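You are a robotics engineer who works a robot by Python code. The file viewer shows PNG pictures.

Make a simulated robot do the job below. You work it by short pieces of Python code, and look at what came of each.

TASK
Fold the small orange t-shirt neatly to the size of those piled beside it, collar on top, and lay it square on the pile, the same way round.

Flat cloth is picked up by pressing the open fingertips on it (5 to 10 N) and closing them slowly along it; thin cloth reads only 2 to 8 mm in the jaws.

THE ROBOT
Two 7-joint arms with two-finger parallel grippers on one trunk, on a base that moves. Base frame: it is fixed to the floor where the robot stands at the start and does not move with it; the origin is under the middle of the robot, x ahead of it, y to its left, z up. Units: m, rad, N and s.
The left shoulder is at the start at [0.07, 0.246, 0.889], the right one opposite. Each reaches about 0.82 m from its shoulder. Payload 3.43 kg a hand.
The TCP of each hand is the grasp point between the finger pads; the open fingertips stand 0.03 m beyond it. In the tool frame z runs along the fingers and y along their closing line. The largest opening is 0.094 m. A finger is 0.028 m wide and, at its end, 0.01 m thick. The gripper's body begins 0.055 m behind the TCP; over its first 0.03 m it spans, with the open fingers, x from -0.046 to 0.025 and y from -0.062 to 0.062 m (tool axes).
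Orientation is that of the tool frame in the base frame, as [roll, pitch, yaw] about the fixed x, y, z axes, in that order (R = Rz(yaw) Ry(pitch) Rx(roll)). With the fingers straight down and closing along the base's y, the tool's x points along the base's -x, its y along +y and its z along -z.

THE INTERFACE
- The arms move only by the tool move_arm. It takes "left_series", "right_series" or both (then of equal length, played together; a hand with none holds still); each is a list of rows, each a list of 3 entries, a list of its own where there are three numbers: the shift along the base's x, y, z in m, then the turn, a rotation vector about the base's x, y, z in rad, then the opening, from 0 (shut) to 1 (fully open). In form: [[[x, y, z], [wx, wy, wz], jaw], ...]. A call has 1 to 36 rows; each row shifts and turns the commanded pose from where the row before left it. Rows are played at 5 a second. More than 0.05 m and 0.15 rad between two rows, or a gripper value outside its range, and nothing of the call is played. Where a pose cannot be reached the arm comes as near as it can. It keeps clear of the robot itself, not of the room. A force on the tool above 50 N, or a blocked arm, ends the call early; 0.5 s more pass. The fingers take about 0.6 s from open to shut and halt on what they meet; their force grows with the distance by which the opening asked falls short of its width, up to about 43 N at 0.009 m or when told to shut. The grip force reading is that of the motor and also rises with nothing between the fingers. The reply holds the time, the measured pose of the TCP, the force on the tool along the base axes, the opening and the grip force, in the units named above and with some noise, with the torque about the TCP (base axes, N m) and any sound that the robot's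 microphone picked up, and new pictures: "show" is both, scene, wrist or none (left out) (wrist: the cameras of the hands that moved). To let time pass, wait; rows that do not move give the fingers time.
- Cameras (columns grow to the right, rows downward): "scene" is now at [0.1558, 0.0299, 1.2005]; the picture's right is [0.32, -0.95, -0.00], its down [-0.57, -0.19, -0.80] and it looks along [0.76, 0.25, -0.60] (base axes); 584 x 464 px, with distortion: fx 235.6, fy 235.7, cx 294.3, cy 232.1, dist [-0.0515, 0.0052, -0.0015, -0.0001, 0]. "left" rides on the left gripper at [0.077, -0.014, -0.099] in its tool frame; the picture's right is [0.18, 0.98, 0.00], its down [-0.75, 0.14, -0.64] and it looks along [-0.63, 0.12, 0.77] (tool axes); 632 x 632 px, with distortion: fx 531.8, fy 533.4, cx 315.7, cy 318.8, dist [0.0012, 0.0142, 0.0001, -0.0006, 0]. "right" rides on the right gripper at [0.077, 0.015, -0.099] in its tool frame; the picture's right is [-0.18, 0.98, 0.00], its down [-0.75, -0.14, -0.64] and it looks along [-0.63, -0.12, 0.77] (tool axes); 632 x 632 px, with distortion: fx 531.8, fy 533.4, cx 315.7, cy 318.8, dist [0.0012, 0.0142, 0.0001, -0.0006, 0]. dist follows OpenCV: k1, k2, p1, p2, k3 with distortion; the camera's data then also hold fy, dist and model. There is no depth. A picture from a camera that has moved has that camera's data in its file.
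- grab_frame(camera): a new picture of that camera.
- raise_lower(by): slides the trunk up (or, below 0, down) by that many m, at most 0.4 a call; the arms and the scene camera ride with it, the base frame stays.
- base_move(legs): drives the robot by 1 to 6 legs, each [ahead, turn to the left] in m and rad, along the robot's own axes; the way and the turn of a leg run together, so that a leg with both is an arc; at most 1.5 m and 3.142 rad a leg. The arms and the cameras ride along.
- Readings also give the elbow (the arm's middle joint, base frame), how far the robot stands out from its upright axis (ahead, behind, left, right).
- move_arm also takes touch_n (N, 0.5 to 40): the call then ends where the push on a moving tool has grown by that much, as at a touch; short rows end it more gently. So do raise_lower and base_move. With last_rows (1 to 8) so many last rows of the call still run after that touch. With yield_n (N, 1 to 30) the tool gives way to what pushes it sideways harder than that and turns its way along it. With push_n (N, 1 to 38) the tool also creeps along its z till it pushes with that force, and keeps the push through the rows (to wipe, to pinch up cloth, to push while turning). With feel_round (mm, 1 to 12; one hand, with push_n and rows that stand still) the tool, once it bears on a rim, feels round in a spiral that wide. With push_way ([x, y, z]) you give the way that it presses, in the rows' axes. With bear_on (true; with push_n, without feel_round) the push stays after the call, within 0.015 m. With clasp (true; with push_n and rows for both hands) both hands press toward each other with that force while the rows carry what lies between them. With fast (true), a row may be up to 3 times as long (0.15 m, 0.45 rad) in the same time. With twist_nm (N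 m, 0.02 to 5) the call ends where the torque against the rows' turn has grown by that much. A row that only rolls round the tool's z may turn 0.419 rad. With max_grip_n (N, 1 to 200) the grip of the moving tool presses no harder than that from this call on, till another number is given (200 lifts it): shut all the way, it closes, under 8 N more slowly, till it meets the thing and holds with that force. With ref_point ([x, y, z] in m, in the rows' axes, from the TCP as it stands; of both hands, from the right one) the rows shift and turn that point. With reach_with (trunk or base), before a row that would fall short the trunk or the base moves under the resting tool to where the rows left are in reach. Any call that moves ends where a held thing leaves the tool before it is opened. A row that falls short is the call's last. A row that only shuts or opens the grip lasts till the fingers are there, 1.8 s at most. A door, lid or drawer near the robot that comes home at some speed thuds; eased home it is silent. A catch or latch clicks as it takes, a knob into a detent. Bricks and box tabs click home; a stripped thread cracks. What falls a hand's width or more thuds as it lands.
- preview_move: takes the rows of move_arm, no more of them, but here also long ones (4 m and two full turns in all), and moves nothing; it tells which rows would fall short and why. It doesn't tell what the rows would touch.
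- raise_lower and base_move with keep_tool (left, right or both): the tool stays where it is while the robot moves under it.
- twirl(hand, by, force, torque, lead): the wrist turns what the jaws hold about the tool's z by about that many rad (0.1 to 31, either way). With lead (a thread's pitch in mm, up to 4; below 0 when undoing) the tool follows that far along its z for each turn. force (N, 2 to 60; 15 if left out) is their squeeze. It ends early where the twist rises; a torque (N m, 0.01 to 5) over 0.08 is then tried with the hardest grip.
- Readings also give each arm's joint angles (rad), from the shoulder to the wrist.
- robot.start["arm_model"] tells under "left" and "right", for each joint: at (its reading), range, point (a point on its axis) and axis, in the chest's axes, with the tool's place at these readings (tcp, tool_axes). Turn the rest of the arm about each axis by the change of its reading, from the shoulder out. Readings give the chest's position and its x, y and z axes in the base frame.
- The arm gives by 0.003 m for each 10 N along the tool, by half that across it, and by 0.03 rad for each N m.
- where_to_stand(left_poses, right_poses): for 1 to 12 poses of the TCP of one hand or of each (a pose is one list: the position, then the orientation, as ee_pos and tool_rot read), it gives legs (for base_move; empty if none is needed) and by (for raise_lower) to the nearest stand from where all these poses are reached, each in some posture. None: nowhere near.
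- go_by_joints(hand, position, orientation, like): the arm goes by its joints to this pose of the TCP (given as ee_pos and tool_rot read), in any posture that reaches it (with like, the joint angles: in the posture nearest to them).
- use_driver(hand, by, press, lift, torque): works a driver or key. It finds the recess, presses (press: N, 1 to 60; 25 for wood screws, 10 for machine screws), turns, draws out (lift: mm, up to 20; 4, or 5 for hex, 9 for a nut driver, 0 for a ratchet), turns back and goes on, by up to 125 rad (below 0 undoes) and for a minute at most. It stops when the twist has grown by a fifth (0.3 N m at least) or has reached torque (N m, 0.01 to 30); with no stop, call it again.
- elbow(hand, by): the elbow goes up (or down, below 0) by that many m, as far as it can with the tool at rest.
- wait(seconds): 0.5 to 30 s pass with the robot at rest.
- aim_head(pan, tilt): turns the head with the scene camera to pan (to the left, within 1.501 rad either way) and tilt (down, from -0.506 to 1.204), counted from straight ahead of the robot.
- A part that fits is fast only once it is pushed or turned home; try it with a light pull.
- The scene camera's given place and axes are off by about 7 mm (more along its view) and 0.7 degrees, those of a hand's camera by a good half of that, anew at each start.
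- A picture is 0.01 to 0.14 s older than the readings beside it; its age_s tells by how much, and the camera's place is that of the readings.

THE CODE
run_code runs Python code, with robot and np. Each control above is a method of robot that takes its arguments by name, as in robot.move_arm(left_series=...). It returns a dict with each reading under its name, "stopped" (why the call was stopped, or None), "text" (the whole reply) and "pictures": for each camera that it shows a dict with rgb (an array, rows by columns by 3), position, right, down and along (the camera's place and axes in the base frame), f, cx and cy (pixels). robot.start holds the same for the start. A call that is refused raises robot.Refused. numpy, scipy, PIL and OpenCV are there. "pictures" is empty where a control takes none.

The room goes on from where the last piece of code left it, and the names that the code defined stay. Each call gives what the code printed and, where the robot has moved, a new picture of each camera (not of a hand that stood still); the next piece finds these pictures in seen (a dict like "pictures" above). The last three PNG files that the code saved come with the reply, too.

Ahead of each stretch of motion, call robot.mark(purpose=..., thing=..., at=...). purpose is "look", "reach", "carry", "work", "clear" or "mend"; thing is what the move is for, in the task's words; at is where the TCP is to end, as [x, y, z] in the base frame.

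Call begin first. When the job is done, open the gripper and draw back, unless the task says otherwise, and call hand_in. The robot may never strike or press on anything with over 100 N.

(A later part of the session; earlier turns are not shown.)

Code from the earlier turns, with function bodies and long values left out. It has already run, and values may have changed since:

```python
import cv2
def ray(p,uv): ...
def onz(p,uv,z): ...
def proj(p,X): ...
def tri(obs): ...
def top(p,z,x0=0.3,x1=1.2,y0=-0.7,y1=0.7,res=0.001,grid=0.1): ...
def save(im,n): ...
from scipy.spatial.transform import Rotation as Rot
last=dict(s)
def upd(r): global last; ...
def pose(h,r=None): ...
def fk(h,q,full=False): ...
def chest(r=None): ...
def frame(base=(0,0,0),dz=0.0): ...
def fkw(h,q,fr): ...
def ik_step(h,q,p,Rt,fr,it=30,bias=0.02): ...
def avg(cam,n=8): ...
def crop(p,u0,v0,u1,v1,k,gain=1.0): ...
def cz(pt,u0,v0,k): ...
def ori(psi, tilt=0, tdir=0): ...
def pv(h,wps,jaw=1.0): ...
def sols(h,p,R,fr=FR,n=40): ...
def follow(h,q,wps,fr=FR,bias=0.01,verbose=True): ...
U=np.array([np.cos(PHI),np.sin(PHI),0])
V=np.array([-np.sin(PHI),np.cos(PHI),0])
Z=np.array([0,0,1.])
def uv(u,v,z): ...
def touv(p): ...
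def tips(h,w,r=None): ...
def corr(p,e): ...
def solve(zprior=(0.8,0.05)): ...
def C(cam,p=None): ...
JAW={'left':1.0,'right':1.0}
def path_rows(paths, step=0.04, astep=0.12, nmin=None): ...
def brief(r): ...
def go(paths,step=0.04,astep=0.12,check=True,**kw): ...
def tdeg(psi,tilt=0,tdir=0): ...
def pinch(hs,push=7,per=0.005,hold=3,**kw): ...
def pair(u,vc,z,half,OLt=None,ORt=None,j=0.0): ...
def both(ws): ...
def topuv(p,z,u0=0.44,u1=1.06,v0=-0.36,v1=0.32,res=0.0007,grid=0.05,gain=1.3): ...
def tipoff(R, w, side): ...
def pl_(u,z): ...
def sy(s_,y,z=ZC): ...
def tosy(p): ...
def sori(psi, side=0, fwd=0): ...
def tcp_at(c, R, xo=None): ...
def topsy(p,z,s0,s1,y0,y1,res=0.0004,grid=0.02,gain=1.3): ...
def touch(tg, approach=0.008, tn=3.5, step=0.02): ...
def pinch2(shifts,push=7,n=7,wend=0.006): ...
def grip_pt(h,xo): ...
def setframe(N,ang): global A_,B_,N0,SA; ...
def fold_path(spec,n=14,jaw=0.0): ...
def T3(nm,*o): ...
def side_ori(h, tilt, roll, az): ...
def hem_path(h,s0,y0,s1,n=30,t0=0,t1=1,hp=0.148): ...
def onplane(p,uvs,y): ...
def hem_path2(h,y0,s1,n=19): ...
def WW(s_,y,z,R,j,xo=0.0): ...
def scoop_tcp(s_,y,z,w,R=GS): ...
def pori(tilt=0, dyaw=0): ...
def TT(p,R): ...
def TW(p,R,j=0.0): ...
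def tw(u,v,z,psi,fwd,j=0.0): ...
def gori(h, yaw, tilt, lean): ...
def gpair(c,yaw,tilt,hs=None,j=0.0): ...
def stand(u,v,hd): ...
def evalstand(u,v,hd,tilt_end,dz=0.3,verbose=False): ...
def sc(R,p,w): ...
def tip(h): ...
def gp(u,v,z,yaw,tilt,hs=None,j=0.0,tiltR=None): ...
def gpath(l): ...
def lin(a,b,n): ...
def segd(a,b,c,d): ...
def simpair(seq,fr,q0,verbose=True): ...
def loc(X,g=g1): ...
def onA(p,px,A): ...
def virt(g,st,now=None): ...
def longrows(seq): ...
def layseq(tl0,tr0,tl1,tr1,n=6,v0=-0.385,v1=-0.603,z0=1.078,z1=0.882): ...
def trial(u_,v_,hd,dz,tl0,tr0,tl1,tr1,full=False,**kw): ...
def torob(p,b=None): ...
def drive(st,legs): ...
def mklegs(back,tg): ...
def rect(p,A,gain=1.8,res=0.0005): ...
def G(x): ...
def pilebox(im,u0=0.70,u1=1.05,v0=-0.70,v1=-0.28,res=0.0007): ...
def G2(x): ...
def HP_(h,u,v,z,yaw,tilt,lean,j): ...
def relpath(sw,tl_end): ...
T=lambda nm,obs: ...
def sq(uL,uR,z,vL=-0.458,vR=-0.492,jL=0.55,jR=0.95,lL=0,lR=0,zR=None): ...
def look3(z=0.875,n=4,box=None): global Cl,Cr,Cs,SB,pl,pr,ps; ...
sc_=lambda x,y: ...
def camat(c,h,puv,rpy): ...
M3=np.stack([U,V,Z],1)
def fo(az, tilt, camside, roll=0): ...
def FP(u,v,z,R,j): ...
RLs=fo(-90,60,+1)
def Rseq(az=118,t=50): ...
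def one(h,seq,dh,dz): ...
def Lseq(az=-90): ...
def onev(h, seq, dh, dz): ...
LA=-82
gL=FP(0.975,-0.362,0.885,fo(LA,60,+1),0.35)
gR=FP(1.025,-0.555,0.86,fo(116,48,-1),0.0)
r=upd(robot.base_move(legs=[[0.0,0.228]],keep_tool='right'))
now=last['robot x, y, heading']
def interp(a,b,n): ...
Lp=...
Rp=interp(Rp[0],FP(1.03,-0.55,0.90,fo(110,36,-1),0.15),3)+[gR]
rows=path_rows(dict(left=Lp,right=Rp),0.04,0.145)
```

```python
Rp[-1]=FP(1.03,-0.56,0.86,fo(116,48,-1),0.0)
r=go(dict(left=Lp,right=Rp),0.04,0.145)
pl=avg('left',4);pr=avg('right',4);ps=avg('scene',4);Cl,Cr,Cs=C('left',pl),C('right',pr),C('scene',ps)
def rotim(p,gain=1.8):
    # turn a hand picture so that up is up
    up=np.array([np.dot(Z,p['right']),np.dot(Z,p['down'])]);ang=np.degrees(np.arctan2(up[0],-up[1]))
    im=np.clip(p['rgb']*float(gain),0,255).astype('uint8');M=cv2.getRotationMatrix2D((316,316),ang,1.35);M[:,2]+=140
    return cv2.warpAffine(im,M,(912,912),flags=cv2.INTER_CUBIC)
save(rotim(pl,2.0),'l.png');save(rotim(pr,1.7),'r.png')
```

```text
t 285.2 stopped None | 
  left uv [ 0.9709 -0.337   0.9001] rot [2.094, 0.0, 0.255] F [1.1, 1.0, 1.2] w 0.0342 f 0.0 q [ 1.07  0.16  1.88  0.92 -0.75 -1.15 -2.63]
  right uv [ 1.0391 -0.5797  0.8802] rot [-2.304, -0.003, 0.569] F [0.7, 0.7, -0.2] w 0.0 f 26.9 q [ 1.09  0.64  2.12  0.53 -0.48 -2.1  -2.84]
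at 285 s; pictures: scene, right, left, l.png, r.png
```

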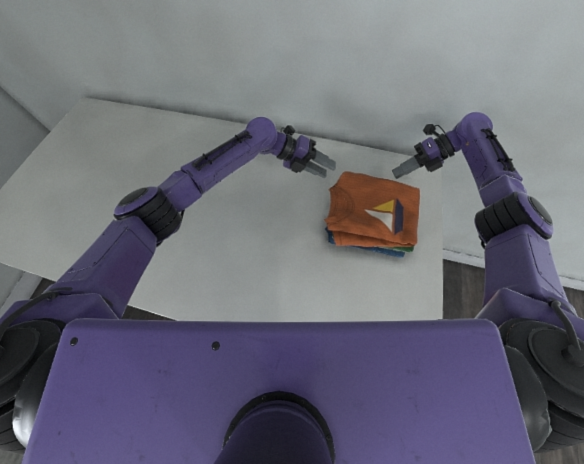

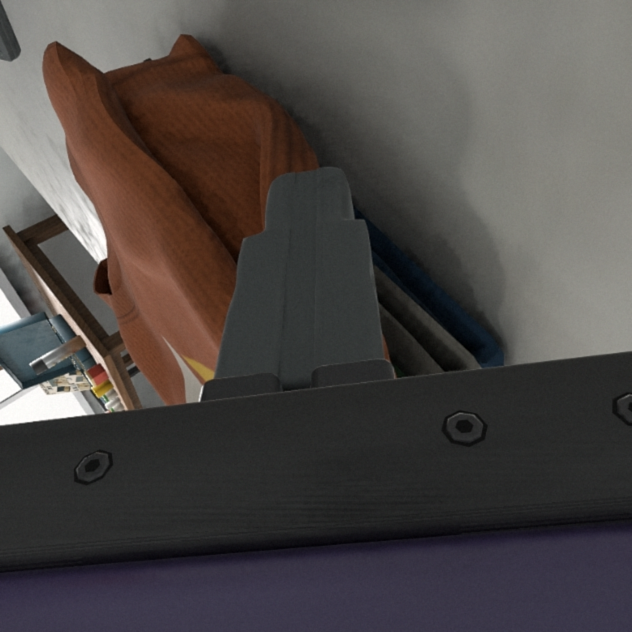

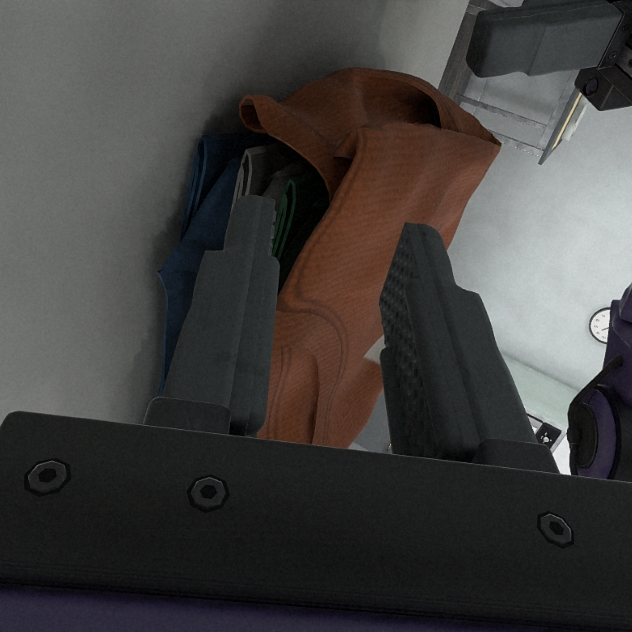

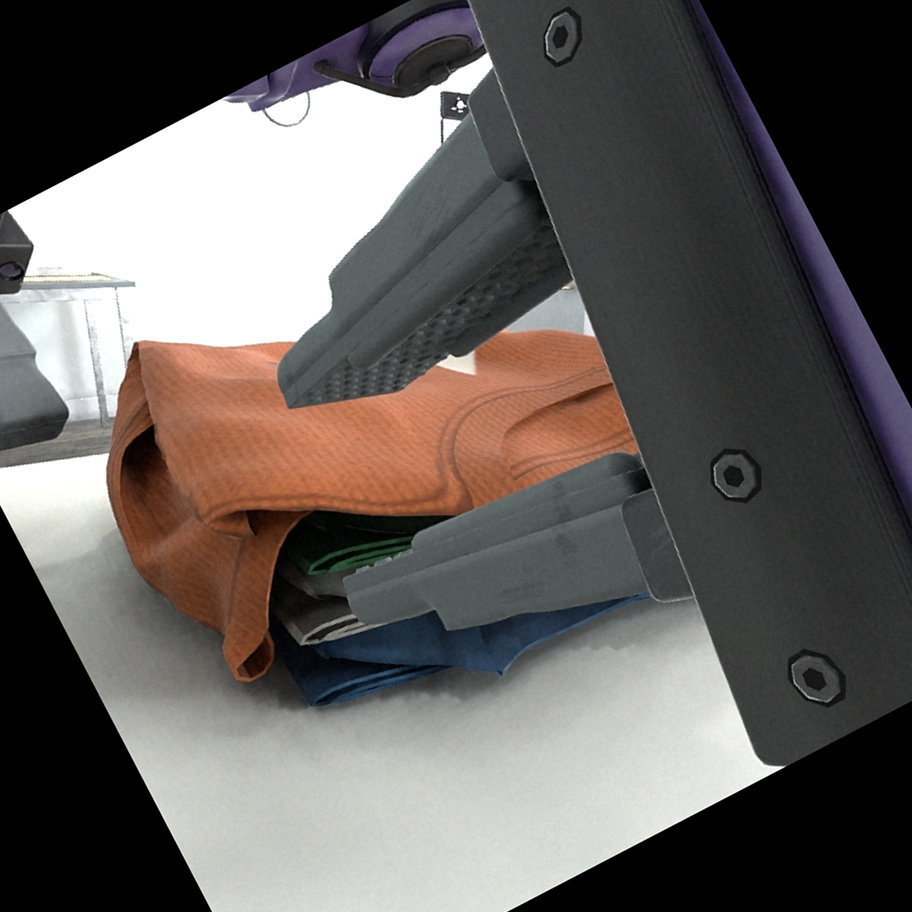

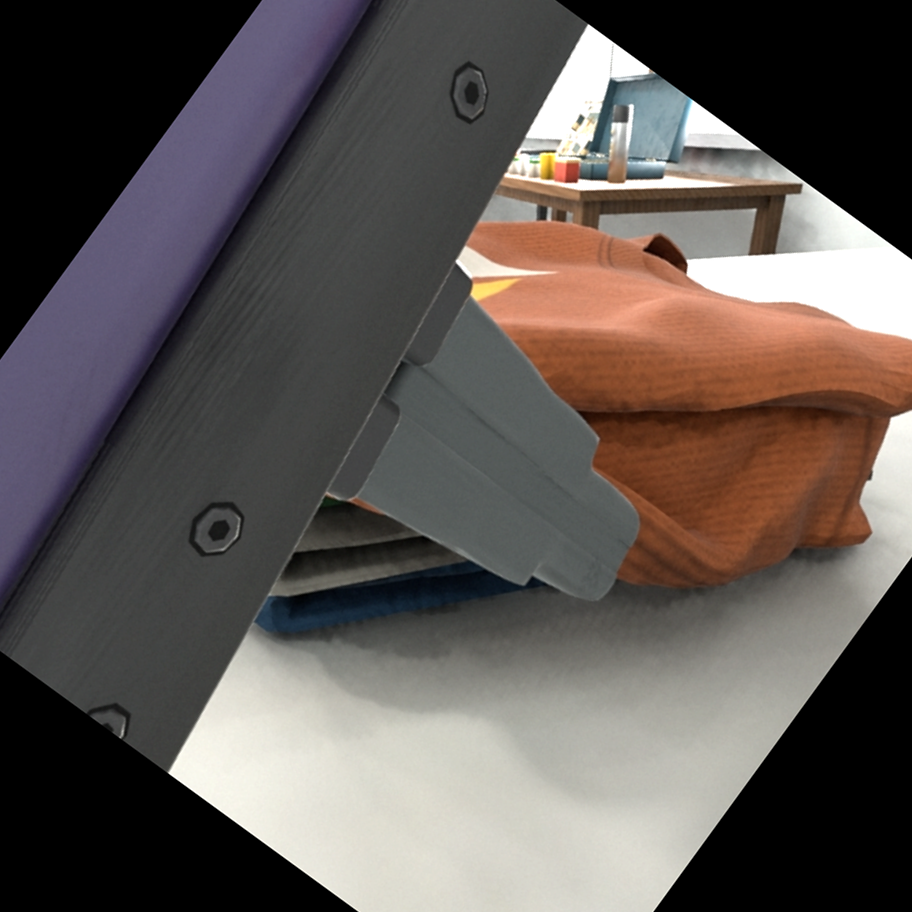

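```python
T('frontC',[(Cl,(337,152)),(Cr,(52,41))])
T('hemC',[(Cl,(243,101)),(Cr,(187,35))])
T('kink',[(Cl,(345,69)),(Cr,(277,103))])
def onv(p,px,v):
    d=ray(p,[np.array(px,float)])[0];o=np.array(p['position']);return touv(o+d*((v-o@V)/(d@V))).round(3)
def onu(p,px,u):
    d=ray(p,[np.array(px,float)])[0];o=np.array(p['position']);return touv(o+d*((u-o@U)/(d@U))).round(3)
for nm,px,v in[('green',(292,177),-0.415),('grey',(247,149),-0.415),('blue',(203,136),-0.415),('neck',(278,295),-0.378),('hemroot',(331,200),-0.42),('hemmid',(305,158),-0.42),('sh mid',(315,230),-0.393)]:print(nm,onv(Cl,px,v))
for nm,px,u in[('belly',(312,150),1.005),('belly2',(295,120),1.005),('edge',(222,72),0.997),('frontedge',(160,170),0.995),('frontedge2',(215,240),0.99),('greyF',(470,362),0.98),('blueF',(502,350),0.975)]:print(nm,onu(Cr,px,u))
print(touv(tip('left')),touv(tip('right')))
```

```text
frontC (array([ 0.992, -0.4  ,  0.862]), [array([-2.4, -3.8]), array([-1.6,  3.1])])
hemC (array([ 0.991, -0.422,  0.809]), [array([-1. , -2.1]), array([-0.6,  1.9])])
kink (array([ 1.004, -0.493,  0.817]), [array([-0.5, -1.1]), array([-0.6,  1.4])])
green [ 0.972 -0.415  0.841]
grey [ 0.975 -0.415  0.819]
blue [ 0.973 -0.415  0.798]
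neck [ 0.945 -0.378  0.865]
hemroot [ 0.968 -0.42   0.857]
hemmid [ 0.979 -0.42   0.842]
sh mid [ 0.966 -0.393  0.865]
belly [ 1.005 -0.52   0.822]
belly2 [ 1.005 -0.504  0.817]
edge [ 0.997 -0.458  0.816]
frontedge [ 0.995 -0.488  0.867]
frontedge2 [ 0.99  -0.523  0.869]
greyF [ 0.98  -0.612  0.826]
blueF [ 0.975 -0.616  0.809]
[ 0.9745 -0.3627  0.8851] [ 1.0294 -0.5596  0.8601]
at 285 s; pictures: none, as the robot has not moved
```

```python
RL_=fo(LA,60,+1)
robot.mark(purpose='mend',thing='small orange t-shirt',at=[float(a) for a in FP(0.978,-0.416,0.869,RL_,0.35)[0]])
r=go(dict(left=[FP(0.975,-0.383,0.869,RL_,0.35),FP(0.978,-0.415,0.868,RL_,0.35)]),[0.014,0.009],0.12)
def look2(n=3):
    global pl,pr,Cl,Cr
    pl=avg('left',n);pr=avg('right',n);Cl,Cr=C('left',pl),C('right',pr)
    save(np.hstack([rotim(pl,2.0),rotim(pr,1.7)]),'lr.png')
look2()
```

```text
t 286.9 stopped None | 
  left uv [ 0.9748 -0.3896  0.882 ] rot [2.098, -0.002, 0.257] F [1.0, 2.7, 1.3] w 0.0342 f 0.4 q [ 1.05 -0.    1.89  0.76 -0.81 -1.11 -2.67]
  right uv [ 1.0397 -0.5798  0.8798] rot [-2.305, -0.002, 0.569] F [0.6, 1.4, -0.7] w 0.0 f 26.7 q [ 1.09  0.64  2.12  0.53 -0.48 -2.1  -2.84]
at 287 s; pictures: scene, left, lr.png
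```

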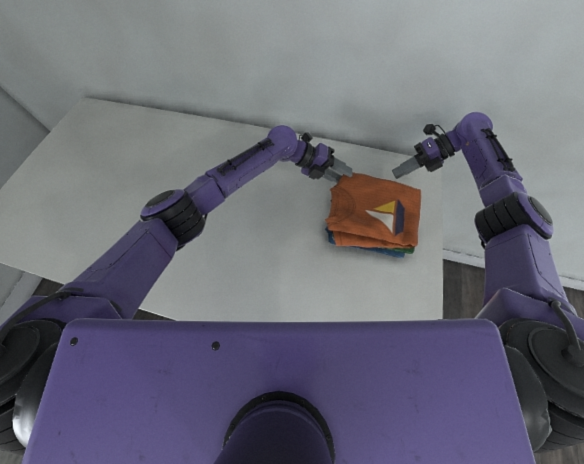

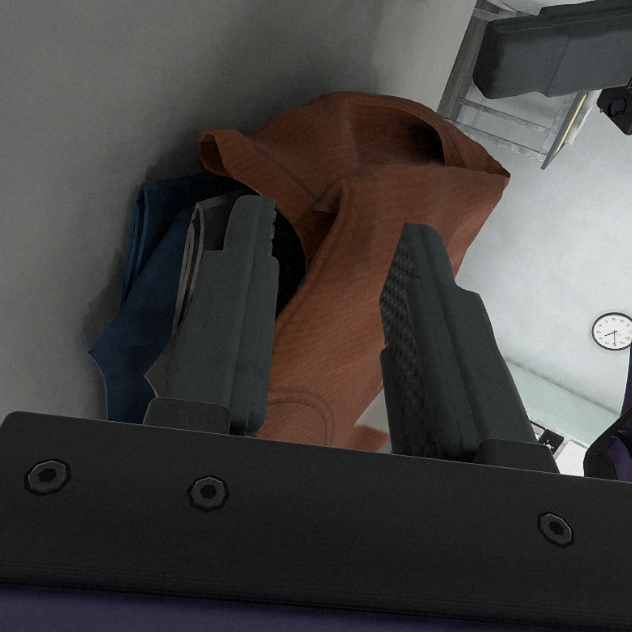

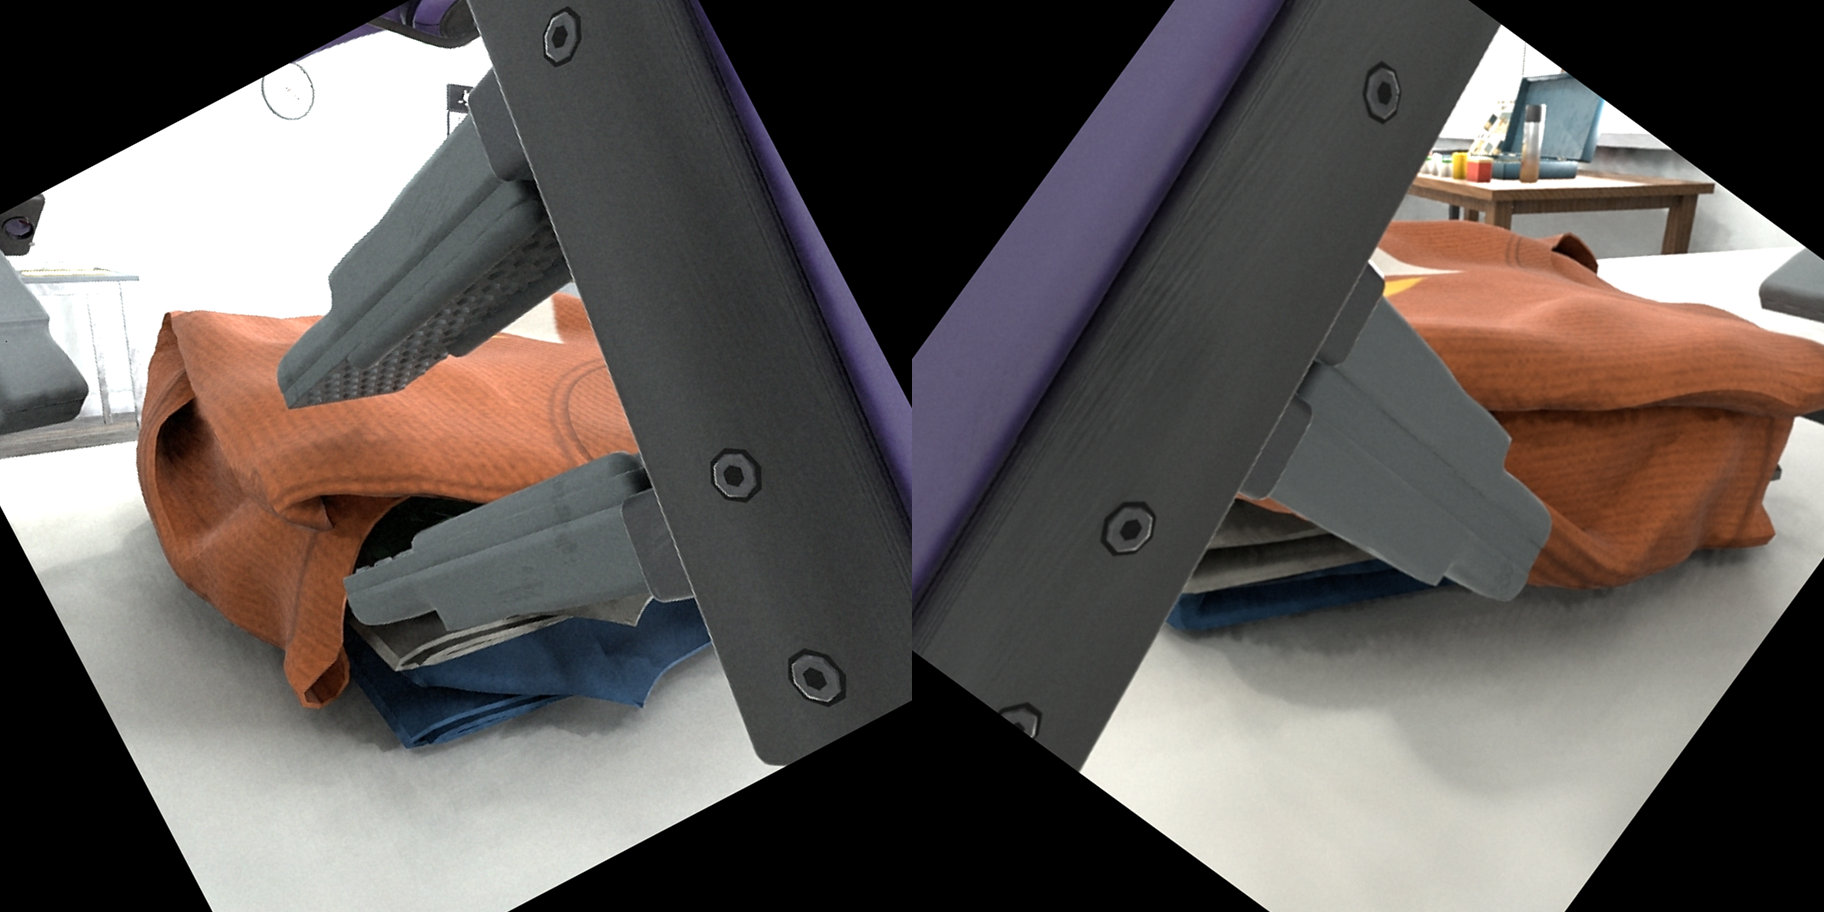

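```python
r=go(dict(left=[FP(0.978,-0.419,0.874,RL_,0.31),FP(0.978,-0.426,0.873,RL_,0.22),FP(0.978,-0.4265,0.8725,RL_,0.0),FP(0.978,-0.427,0.8735,RL_,0.0)]),[0.004,0.004,0.0002,0.0004],0.12,max_grip_n=18)
r=go(dict(left=[FP(0.975,-0.427,0.897,fo(LA,60,+1,-8),0.0)]),0.008,0.12)
look2()
```

```text
t 290.1 stopped None | 
  left uv [ 0.9736 -0.4016  0.8886] rot [2.093, -0.002, 0.255] F [1.6, 1.3, 0.5] w 0.0028 f 18.3 q [ 1.06 -0.01  1.88  0.78 -0.81 -1.09 -2.66]
  right uv [ 1.0395 -0.5798  0.8798] rot [-2.305, -0.002, 0.569] F [0.7, 1.4, -0.6] w 0.0 f 26.9 q [ 1.09  0.64  2.12  0.53 -0.48 -2.1  -2.84]
t 291.4 stopped None | 
  left uv [ 0.9699 -0.4016  0.9116] rot [2.072, -0.133, 0.258] F [1.8, 0.9, 0.3] w 0.0028 f 18.0 q [ 1.05  0.09  1.86  0.98 -0.89 -0.95 -2.69]
  right uv [ 1.0395 -0.5799  0.8797] rot [-2.305, -0.002, 0.569] F [0.7, 1.2, -0.5] w 0.0 f 26.8 q [ 1.09  0.64  2.12  0.53 -0.48 -2.1  -2.84]
at 292 s; pictures: scene, left, lr.png
```

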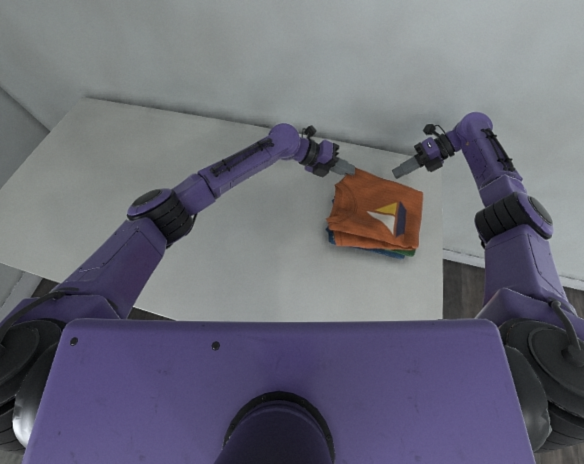

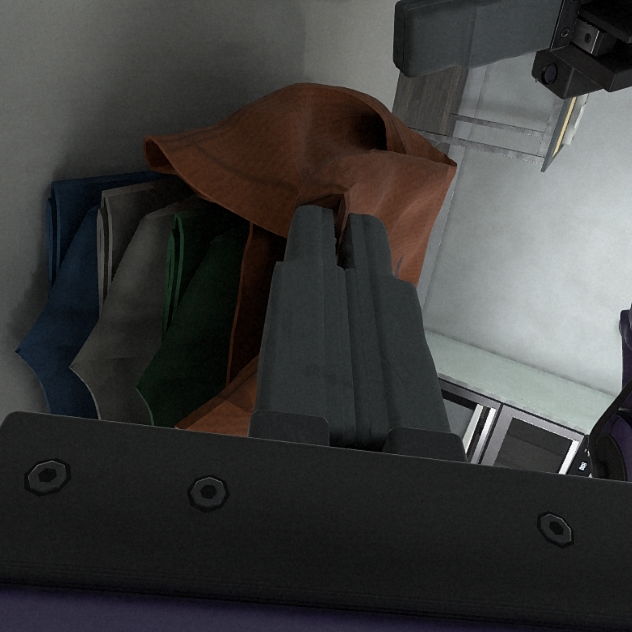

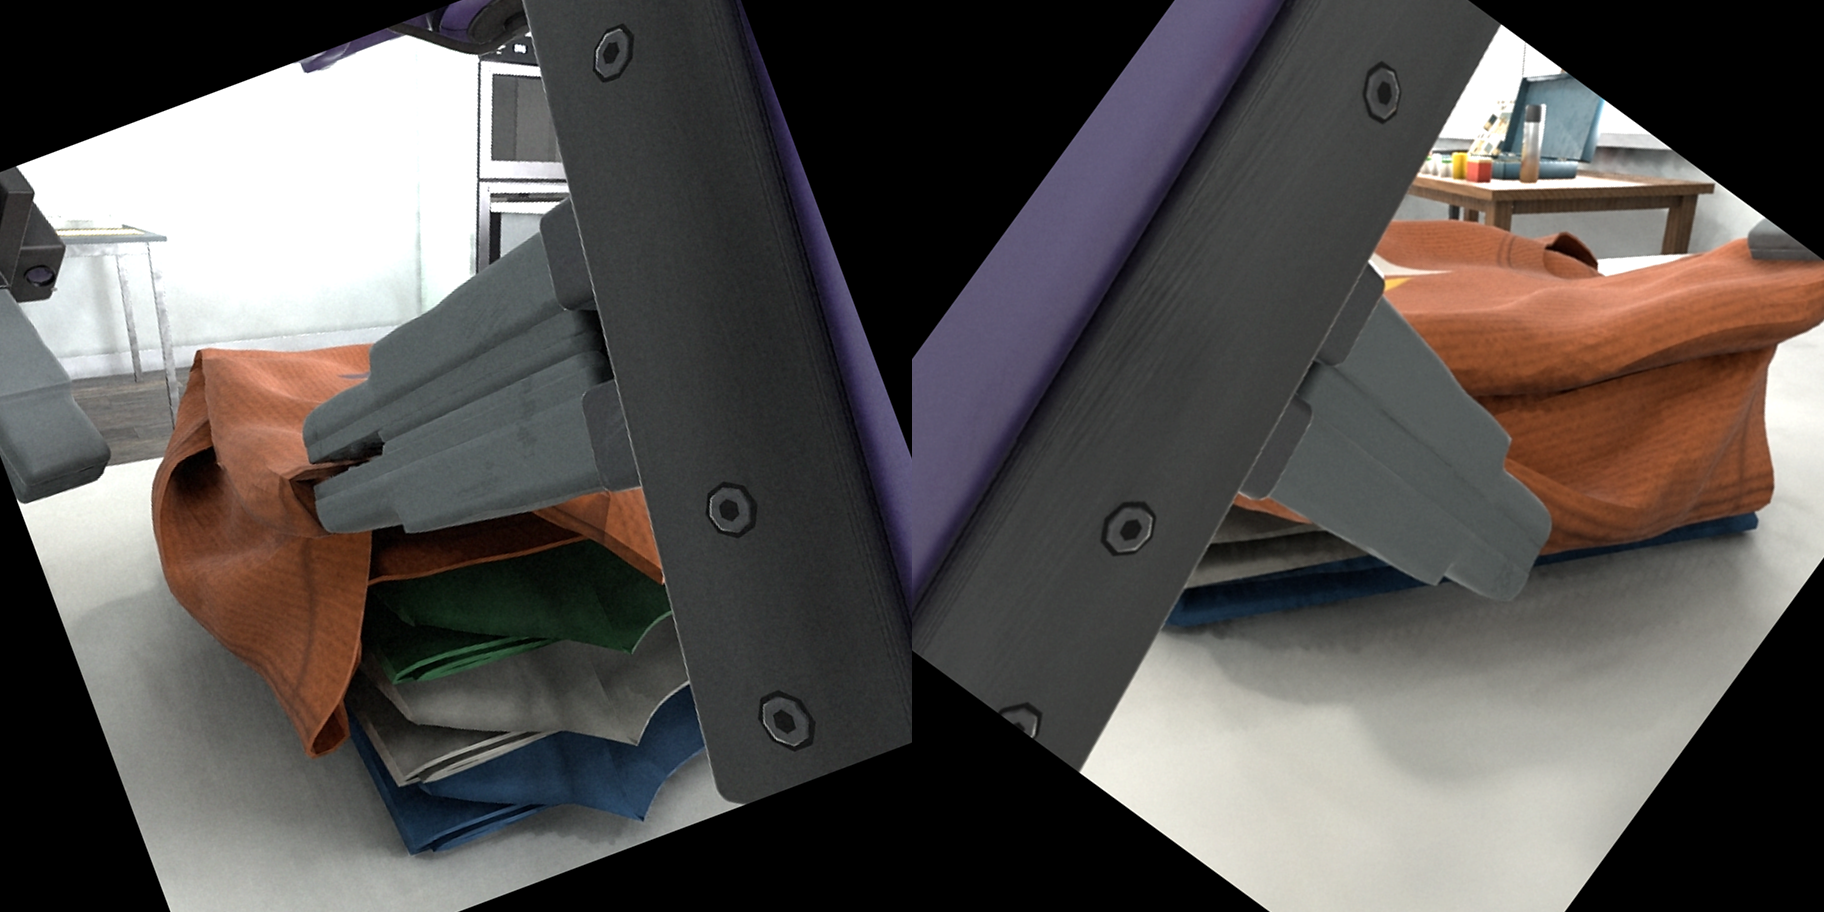

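```python
pl=avg('left',10);pr=avg('right',10)
save(crop(pl,220,100,420,300,5,2.6),'l.png');save(crop(pr,0,0,220,220,4,2.2),'r.png')
```

```text
at 292 s; pictures: l.png, r.png
```

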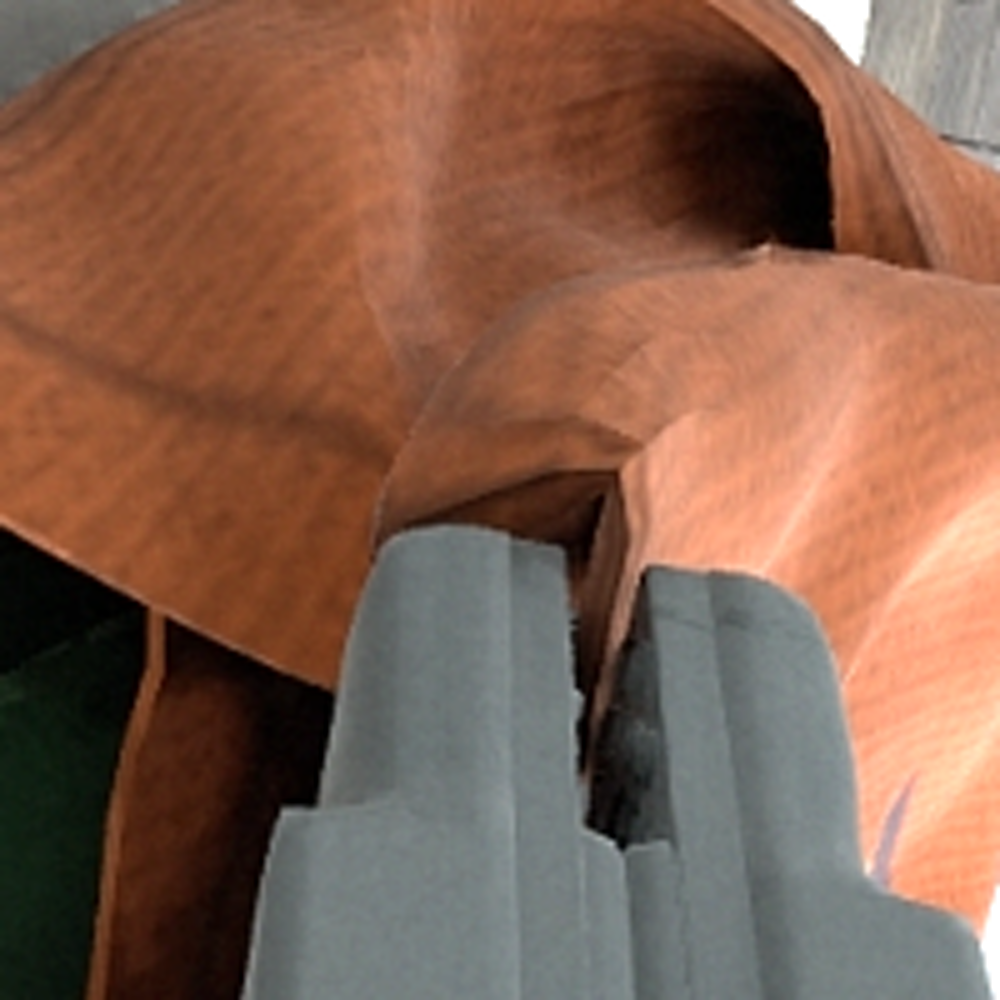

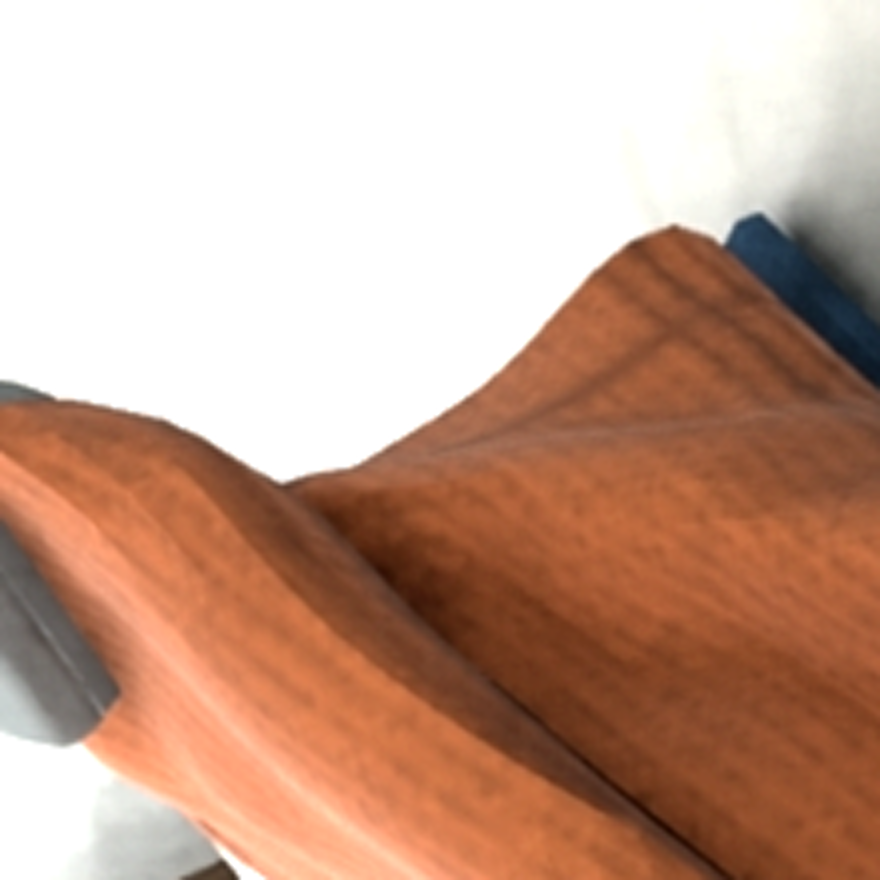

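```python
R8_=fo(LA,60,+1,-8)
r=go(dict(left=[FP(0.975,-0.4262,0.899,R8_,0.12),FP(0.975,-0.425,0.901,R8_,0.14),FP(0.975,-0.4225,0.903,R8_,0.14)]),0.002,0.12)
look2()
```

```text
t 293.3 stopped None | 
  left uv [ 0.9692 -0.397   0.9175] rot [2.072, -0.141, 0.258] F [1.5, 0.9, 0.7] w 0.0138 f 0.0 q [ 1.06  0.11  1.85  1.01 -0.9  -0.95 -2.68]
  right uv [ 1.0395 -0.5799  0.8798] rot [-2.305, -0.002, 0.569] F [0.7, 1.6, -0.7] w 0.0 f 27.4 q [ 1.09  0.64  2.12  0.53 -0.48 -2.1  -2.84]
at 293 s; pictures: scene, left, lr.png
```

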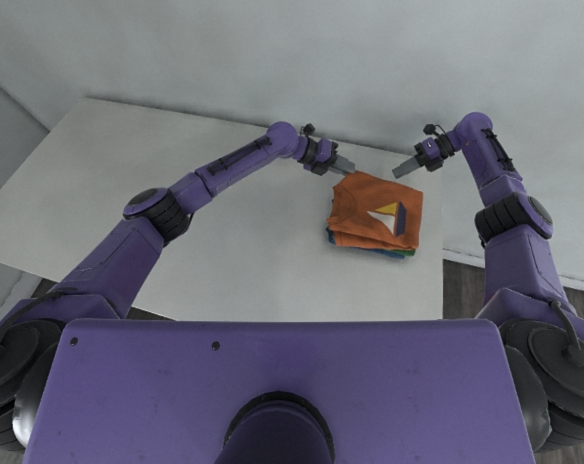

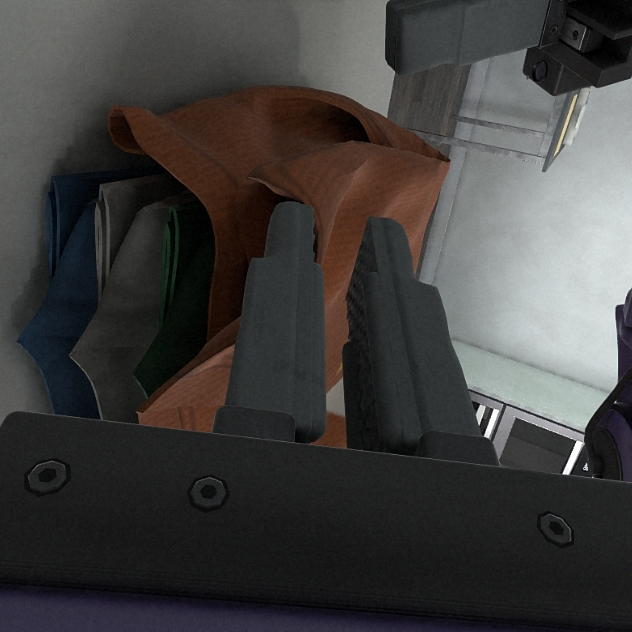

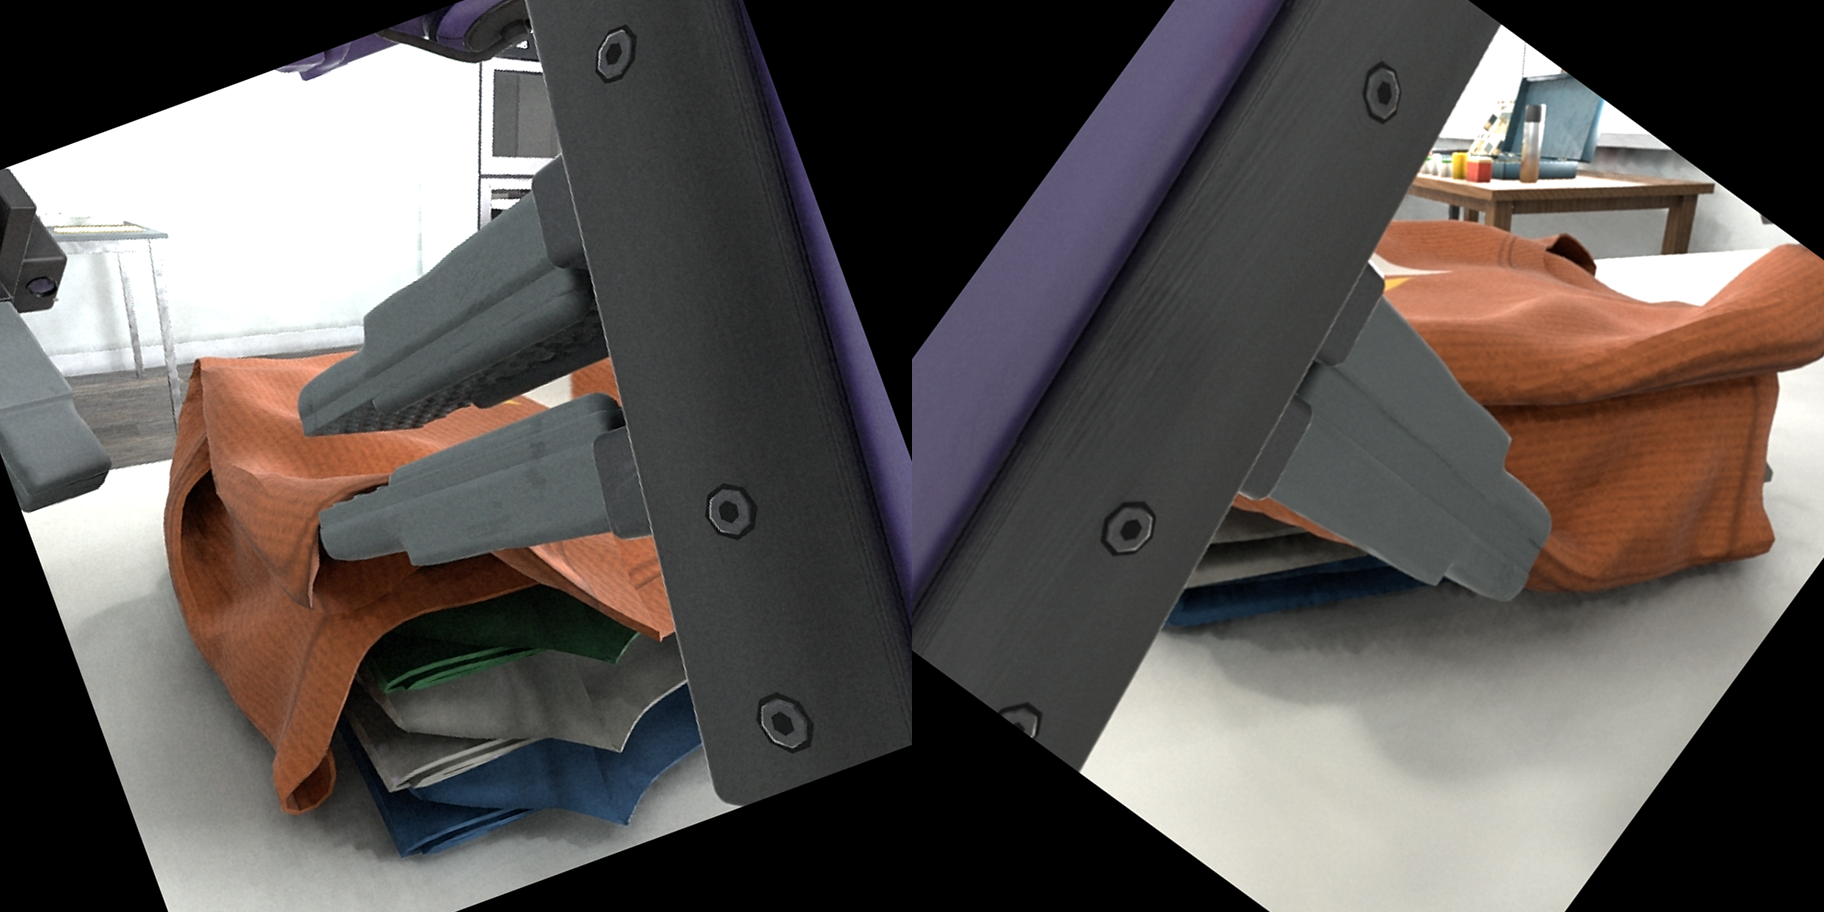

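```python
r=go(dict(left=[FP(0.979,-0.429,0.898,R8_,0.14),FP(0.980,-0.432,0.896,R8_,0.0),FP(0.980,-0.432,0.8965,R8_,0.0)]),[0.005,0.002,0.0002],0.12)
if last['left_grip_width']>0.001:
    r=go(dict(left=[FP(0.966,-0.434,0.922,fo(LA,60,+1,-24),0.0),FP(0.942,-0.442,0.946,fo(LA,60,+1,-42),0.0)]),0.012,0.1)
look2()
```

```text
t 294.9 stopped None | 
  left uv [ 0.9745 -0.4058  0.9108] rot [2.08, -0.14, 0.257] F [1.3, 1.1, 1.1] w 0.002 f 17.8 q [ 1.07  0.06  1.85  0.94 -0.89 -0.96 -2.7 ]
  right uv [ 1.0395 -0.5799  0.8798] rot [-2.305, -0.002, 0.569] F [0.6, 1.7, -0.4] w 0.0 f 26.5 q [ 1.09  0.64  2.12  0.53 -0.48 -2.1  -2.84]
t 297.0 stopped None | 
  left uv [ 0.9295 -0.4168  0.9546] rot [1.965, -0.717, 0.312] F [2.6, 1.0, 0.5] w 0.002 f 18.0 q [ 0.94  0.3   1.83  1.48 -1.35 -0.44 -2.96]
  right uv [ 1.0396 -0.58    0.8797] rot [-2.305, -0.002, 0.569] F [0.6, 0.8, -0.6] w 0.0 f 26.3 q [ 1.09  0.64  2.12  0.53 -0.48 -2.1  -2.84]
at 297 s; pictures: scene, left, lr.png
```

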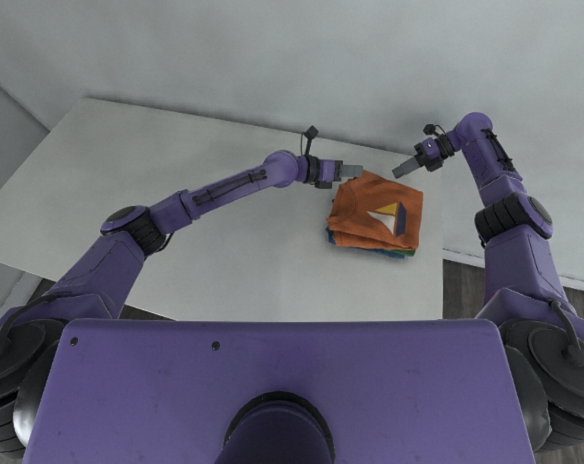

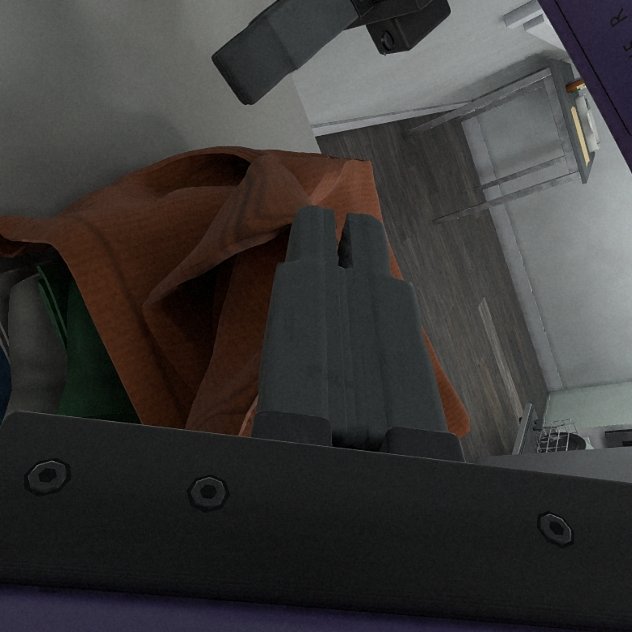

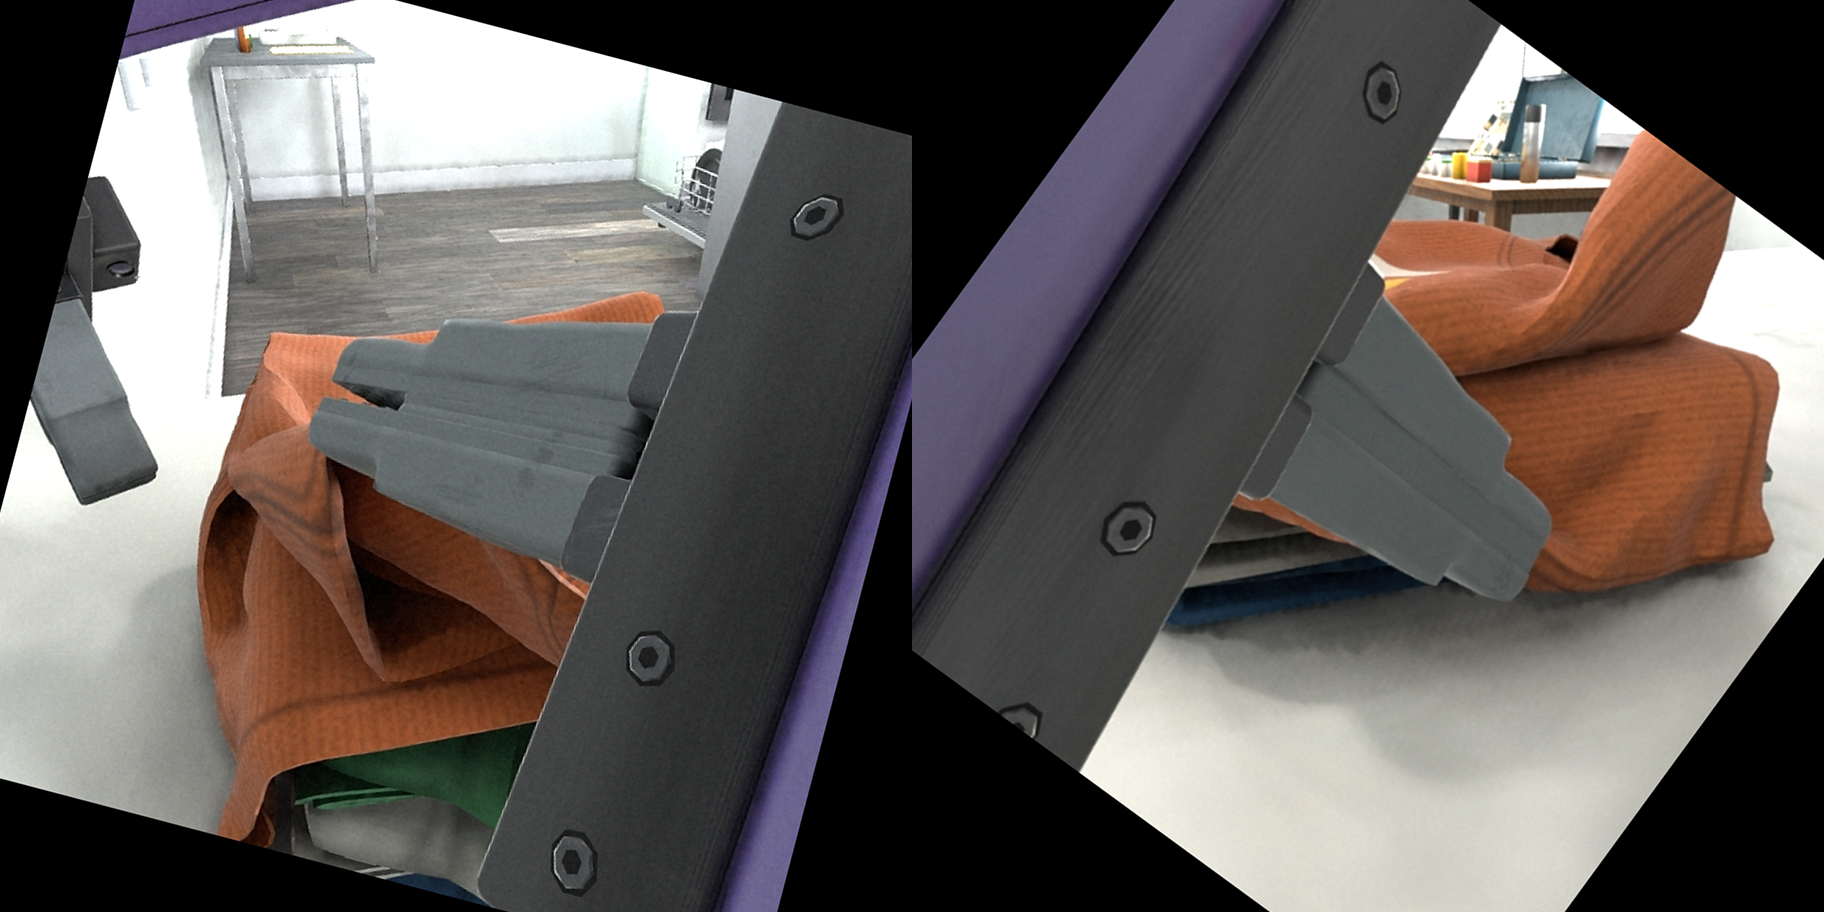

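```python
def unrot(p,xy):
    up=np.array([np.dot(Z,p['right']),np.dot(Z,p['down'])]);ang=np.degrees(np.arctan2(up[0],-up[1]))
    M=cv2.getRotationMatrix2D((316,316),ang,1.35);M[:,2]+=140;Mi=cv2.invertAffineTransform(M);return Mi@np.array([xy[0],xy[1],1.0])
LR=lambda nm,a,b:T(nm,[(Cl,unrot(pl,a)),(Cr,unrot(pr,(b[0]-912,b[1])))])
LR('curtain foot',(385,678),(1688,328))
LR('front kink',(232,470),(1560,290))
for nm,xy in[('curtain base',(1600,345)),('curtain base2',(1530,362)),('curtain base3',(1470,374))]:
    print(nm,[touv(onz(Cr,[unrot(pr,(xy[0]-912,xy[1]))],z)[0]).round(3) for z in(0.86,0.865,0.87)])
save(np.hstack([pilebox(topuv(c,0.86,0.70,1.05,-0.70,-0.28,0.0007,0.05,g)) for c,g in((Cl,2.0),(C('scene',avg('scene',4)),1.2))]),'top.png')
```

```text
curtain foot (array([ 0.948, -0.436,  0.871]), [array([-3.4, -1.1]), array([0. , 2.6])])
front kink (array([ 0.981, -0.511,  0.894]), [array([3.6, 0.7]), array([ 1. , -4.3])])
curtain base [array([ 0.927, -0.454,  0.86 ]), array([ 0.941, -0.465,  0.865]), array([ 0.955, -0.476,  0.87 ])]
curtain base2 [array([ 0.936, -0.489,  0.86 ]), array([ 0.949, -0.498,  0.865]), array([ 0.963, -0.507,  0.87 ])]
curtain base3 [array([ 0.941, -0.514,  0.86 ]), array([ 0.954, -0.522,  0.865]), array([ 0.967, -0.529,  0.87 ])]
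at 297 s; pictures: top.png
```

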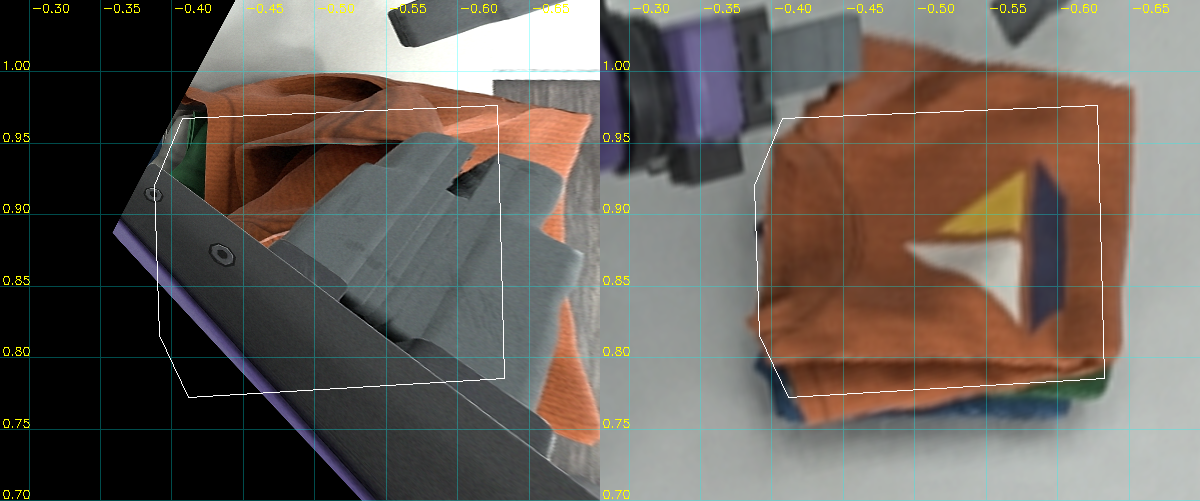

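```python
RR_=fo(116,48,-1);LH=FP(0.922,-0.438,0.962,fo(LA,60,+1,-42),0.0)
Rp=[FP(1.024,-0.548,0.8135,RR_,0),FP(0.997,-0.524,0.8125,RR_,0),FP(0.998,-0.512,0.826,RR_,0),FP(1.0,-0.50,0.84,RR_,0)]
robot.mark(purpose='mend',thing='small orange t-shirt',at=[float(a) for a in Rp[-1][0]])
r=go(dict(left=[LH]*4,right=Rp),[0.012,0.009,0.009,0.009],0.1)
look2()
```

```text
t 300.6 stopped None | 
  left uv [ 0.9094 -0.4121  0.9707] rot [1.965, -0.724, 0.306] F [2.4, 0.5, -0.3] w 0.002 f 17.9 q [ 0.97  0.37  1.81  1.61 -1.46 -0.42 -2.81]
  right uv [ 1.0098 -0.5205  0.86  ] rot [-2.304, 0.0, 0.571] F [0.4, -0.1, -0.9] w 0.0 f 26.9 q [ 0.93  0.7   2.18  0.88 -0.61 -1.88 -2.77]
at 301 s; pictures: scene, right, left, lr.png
```

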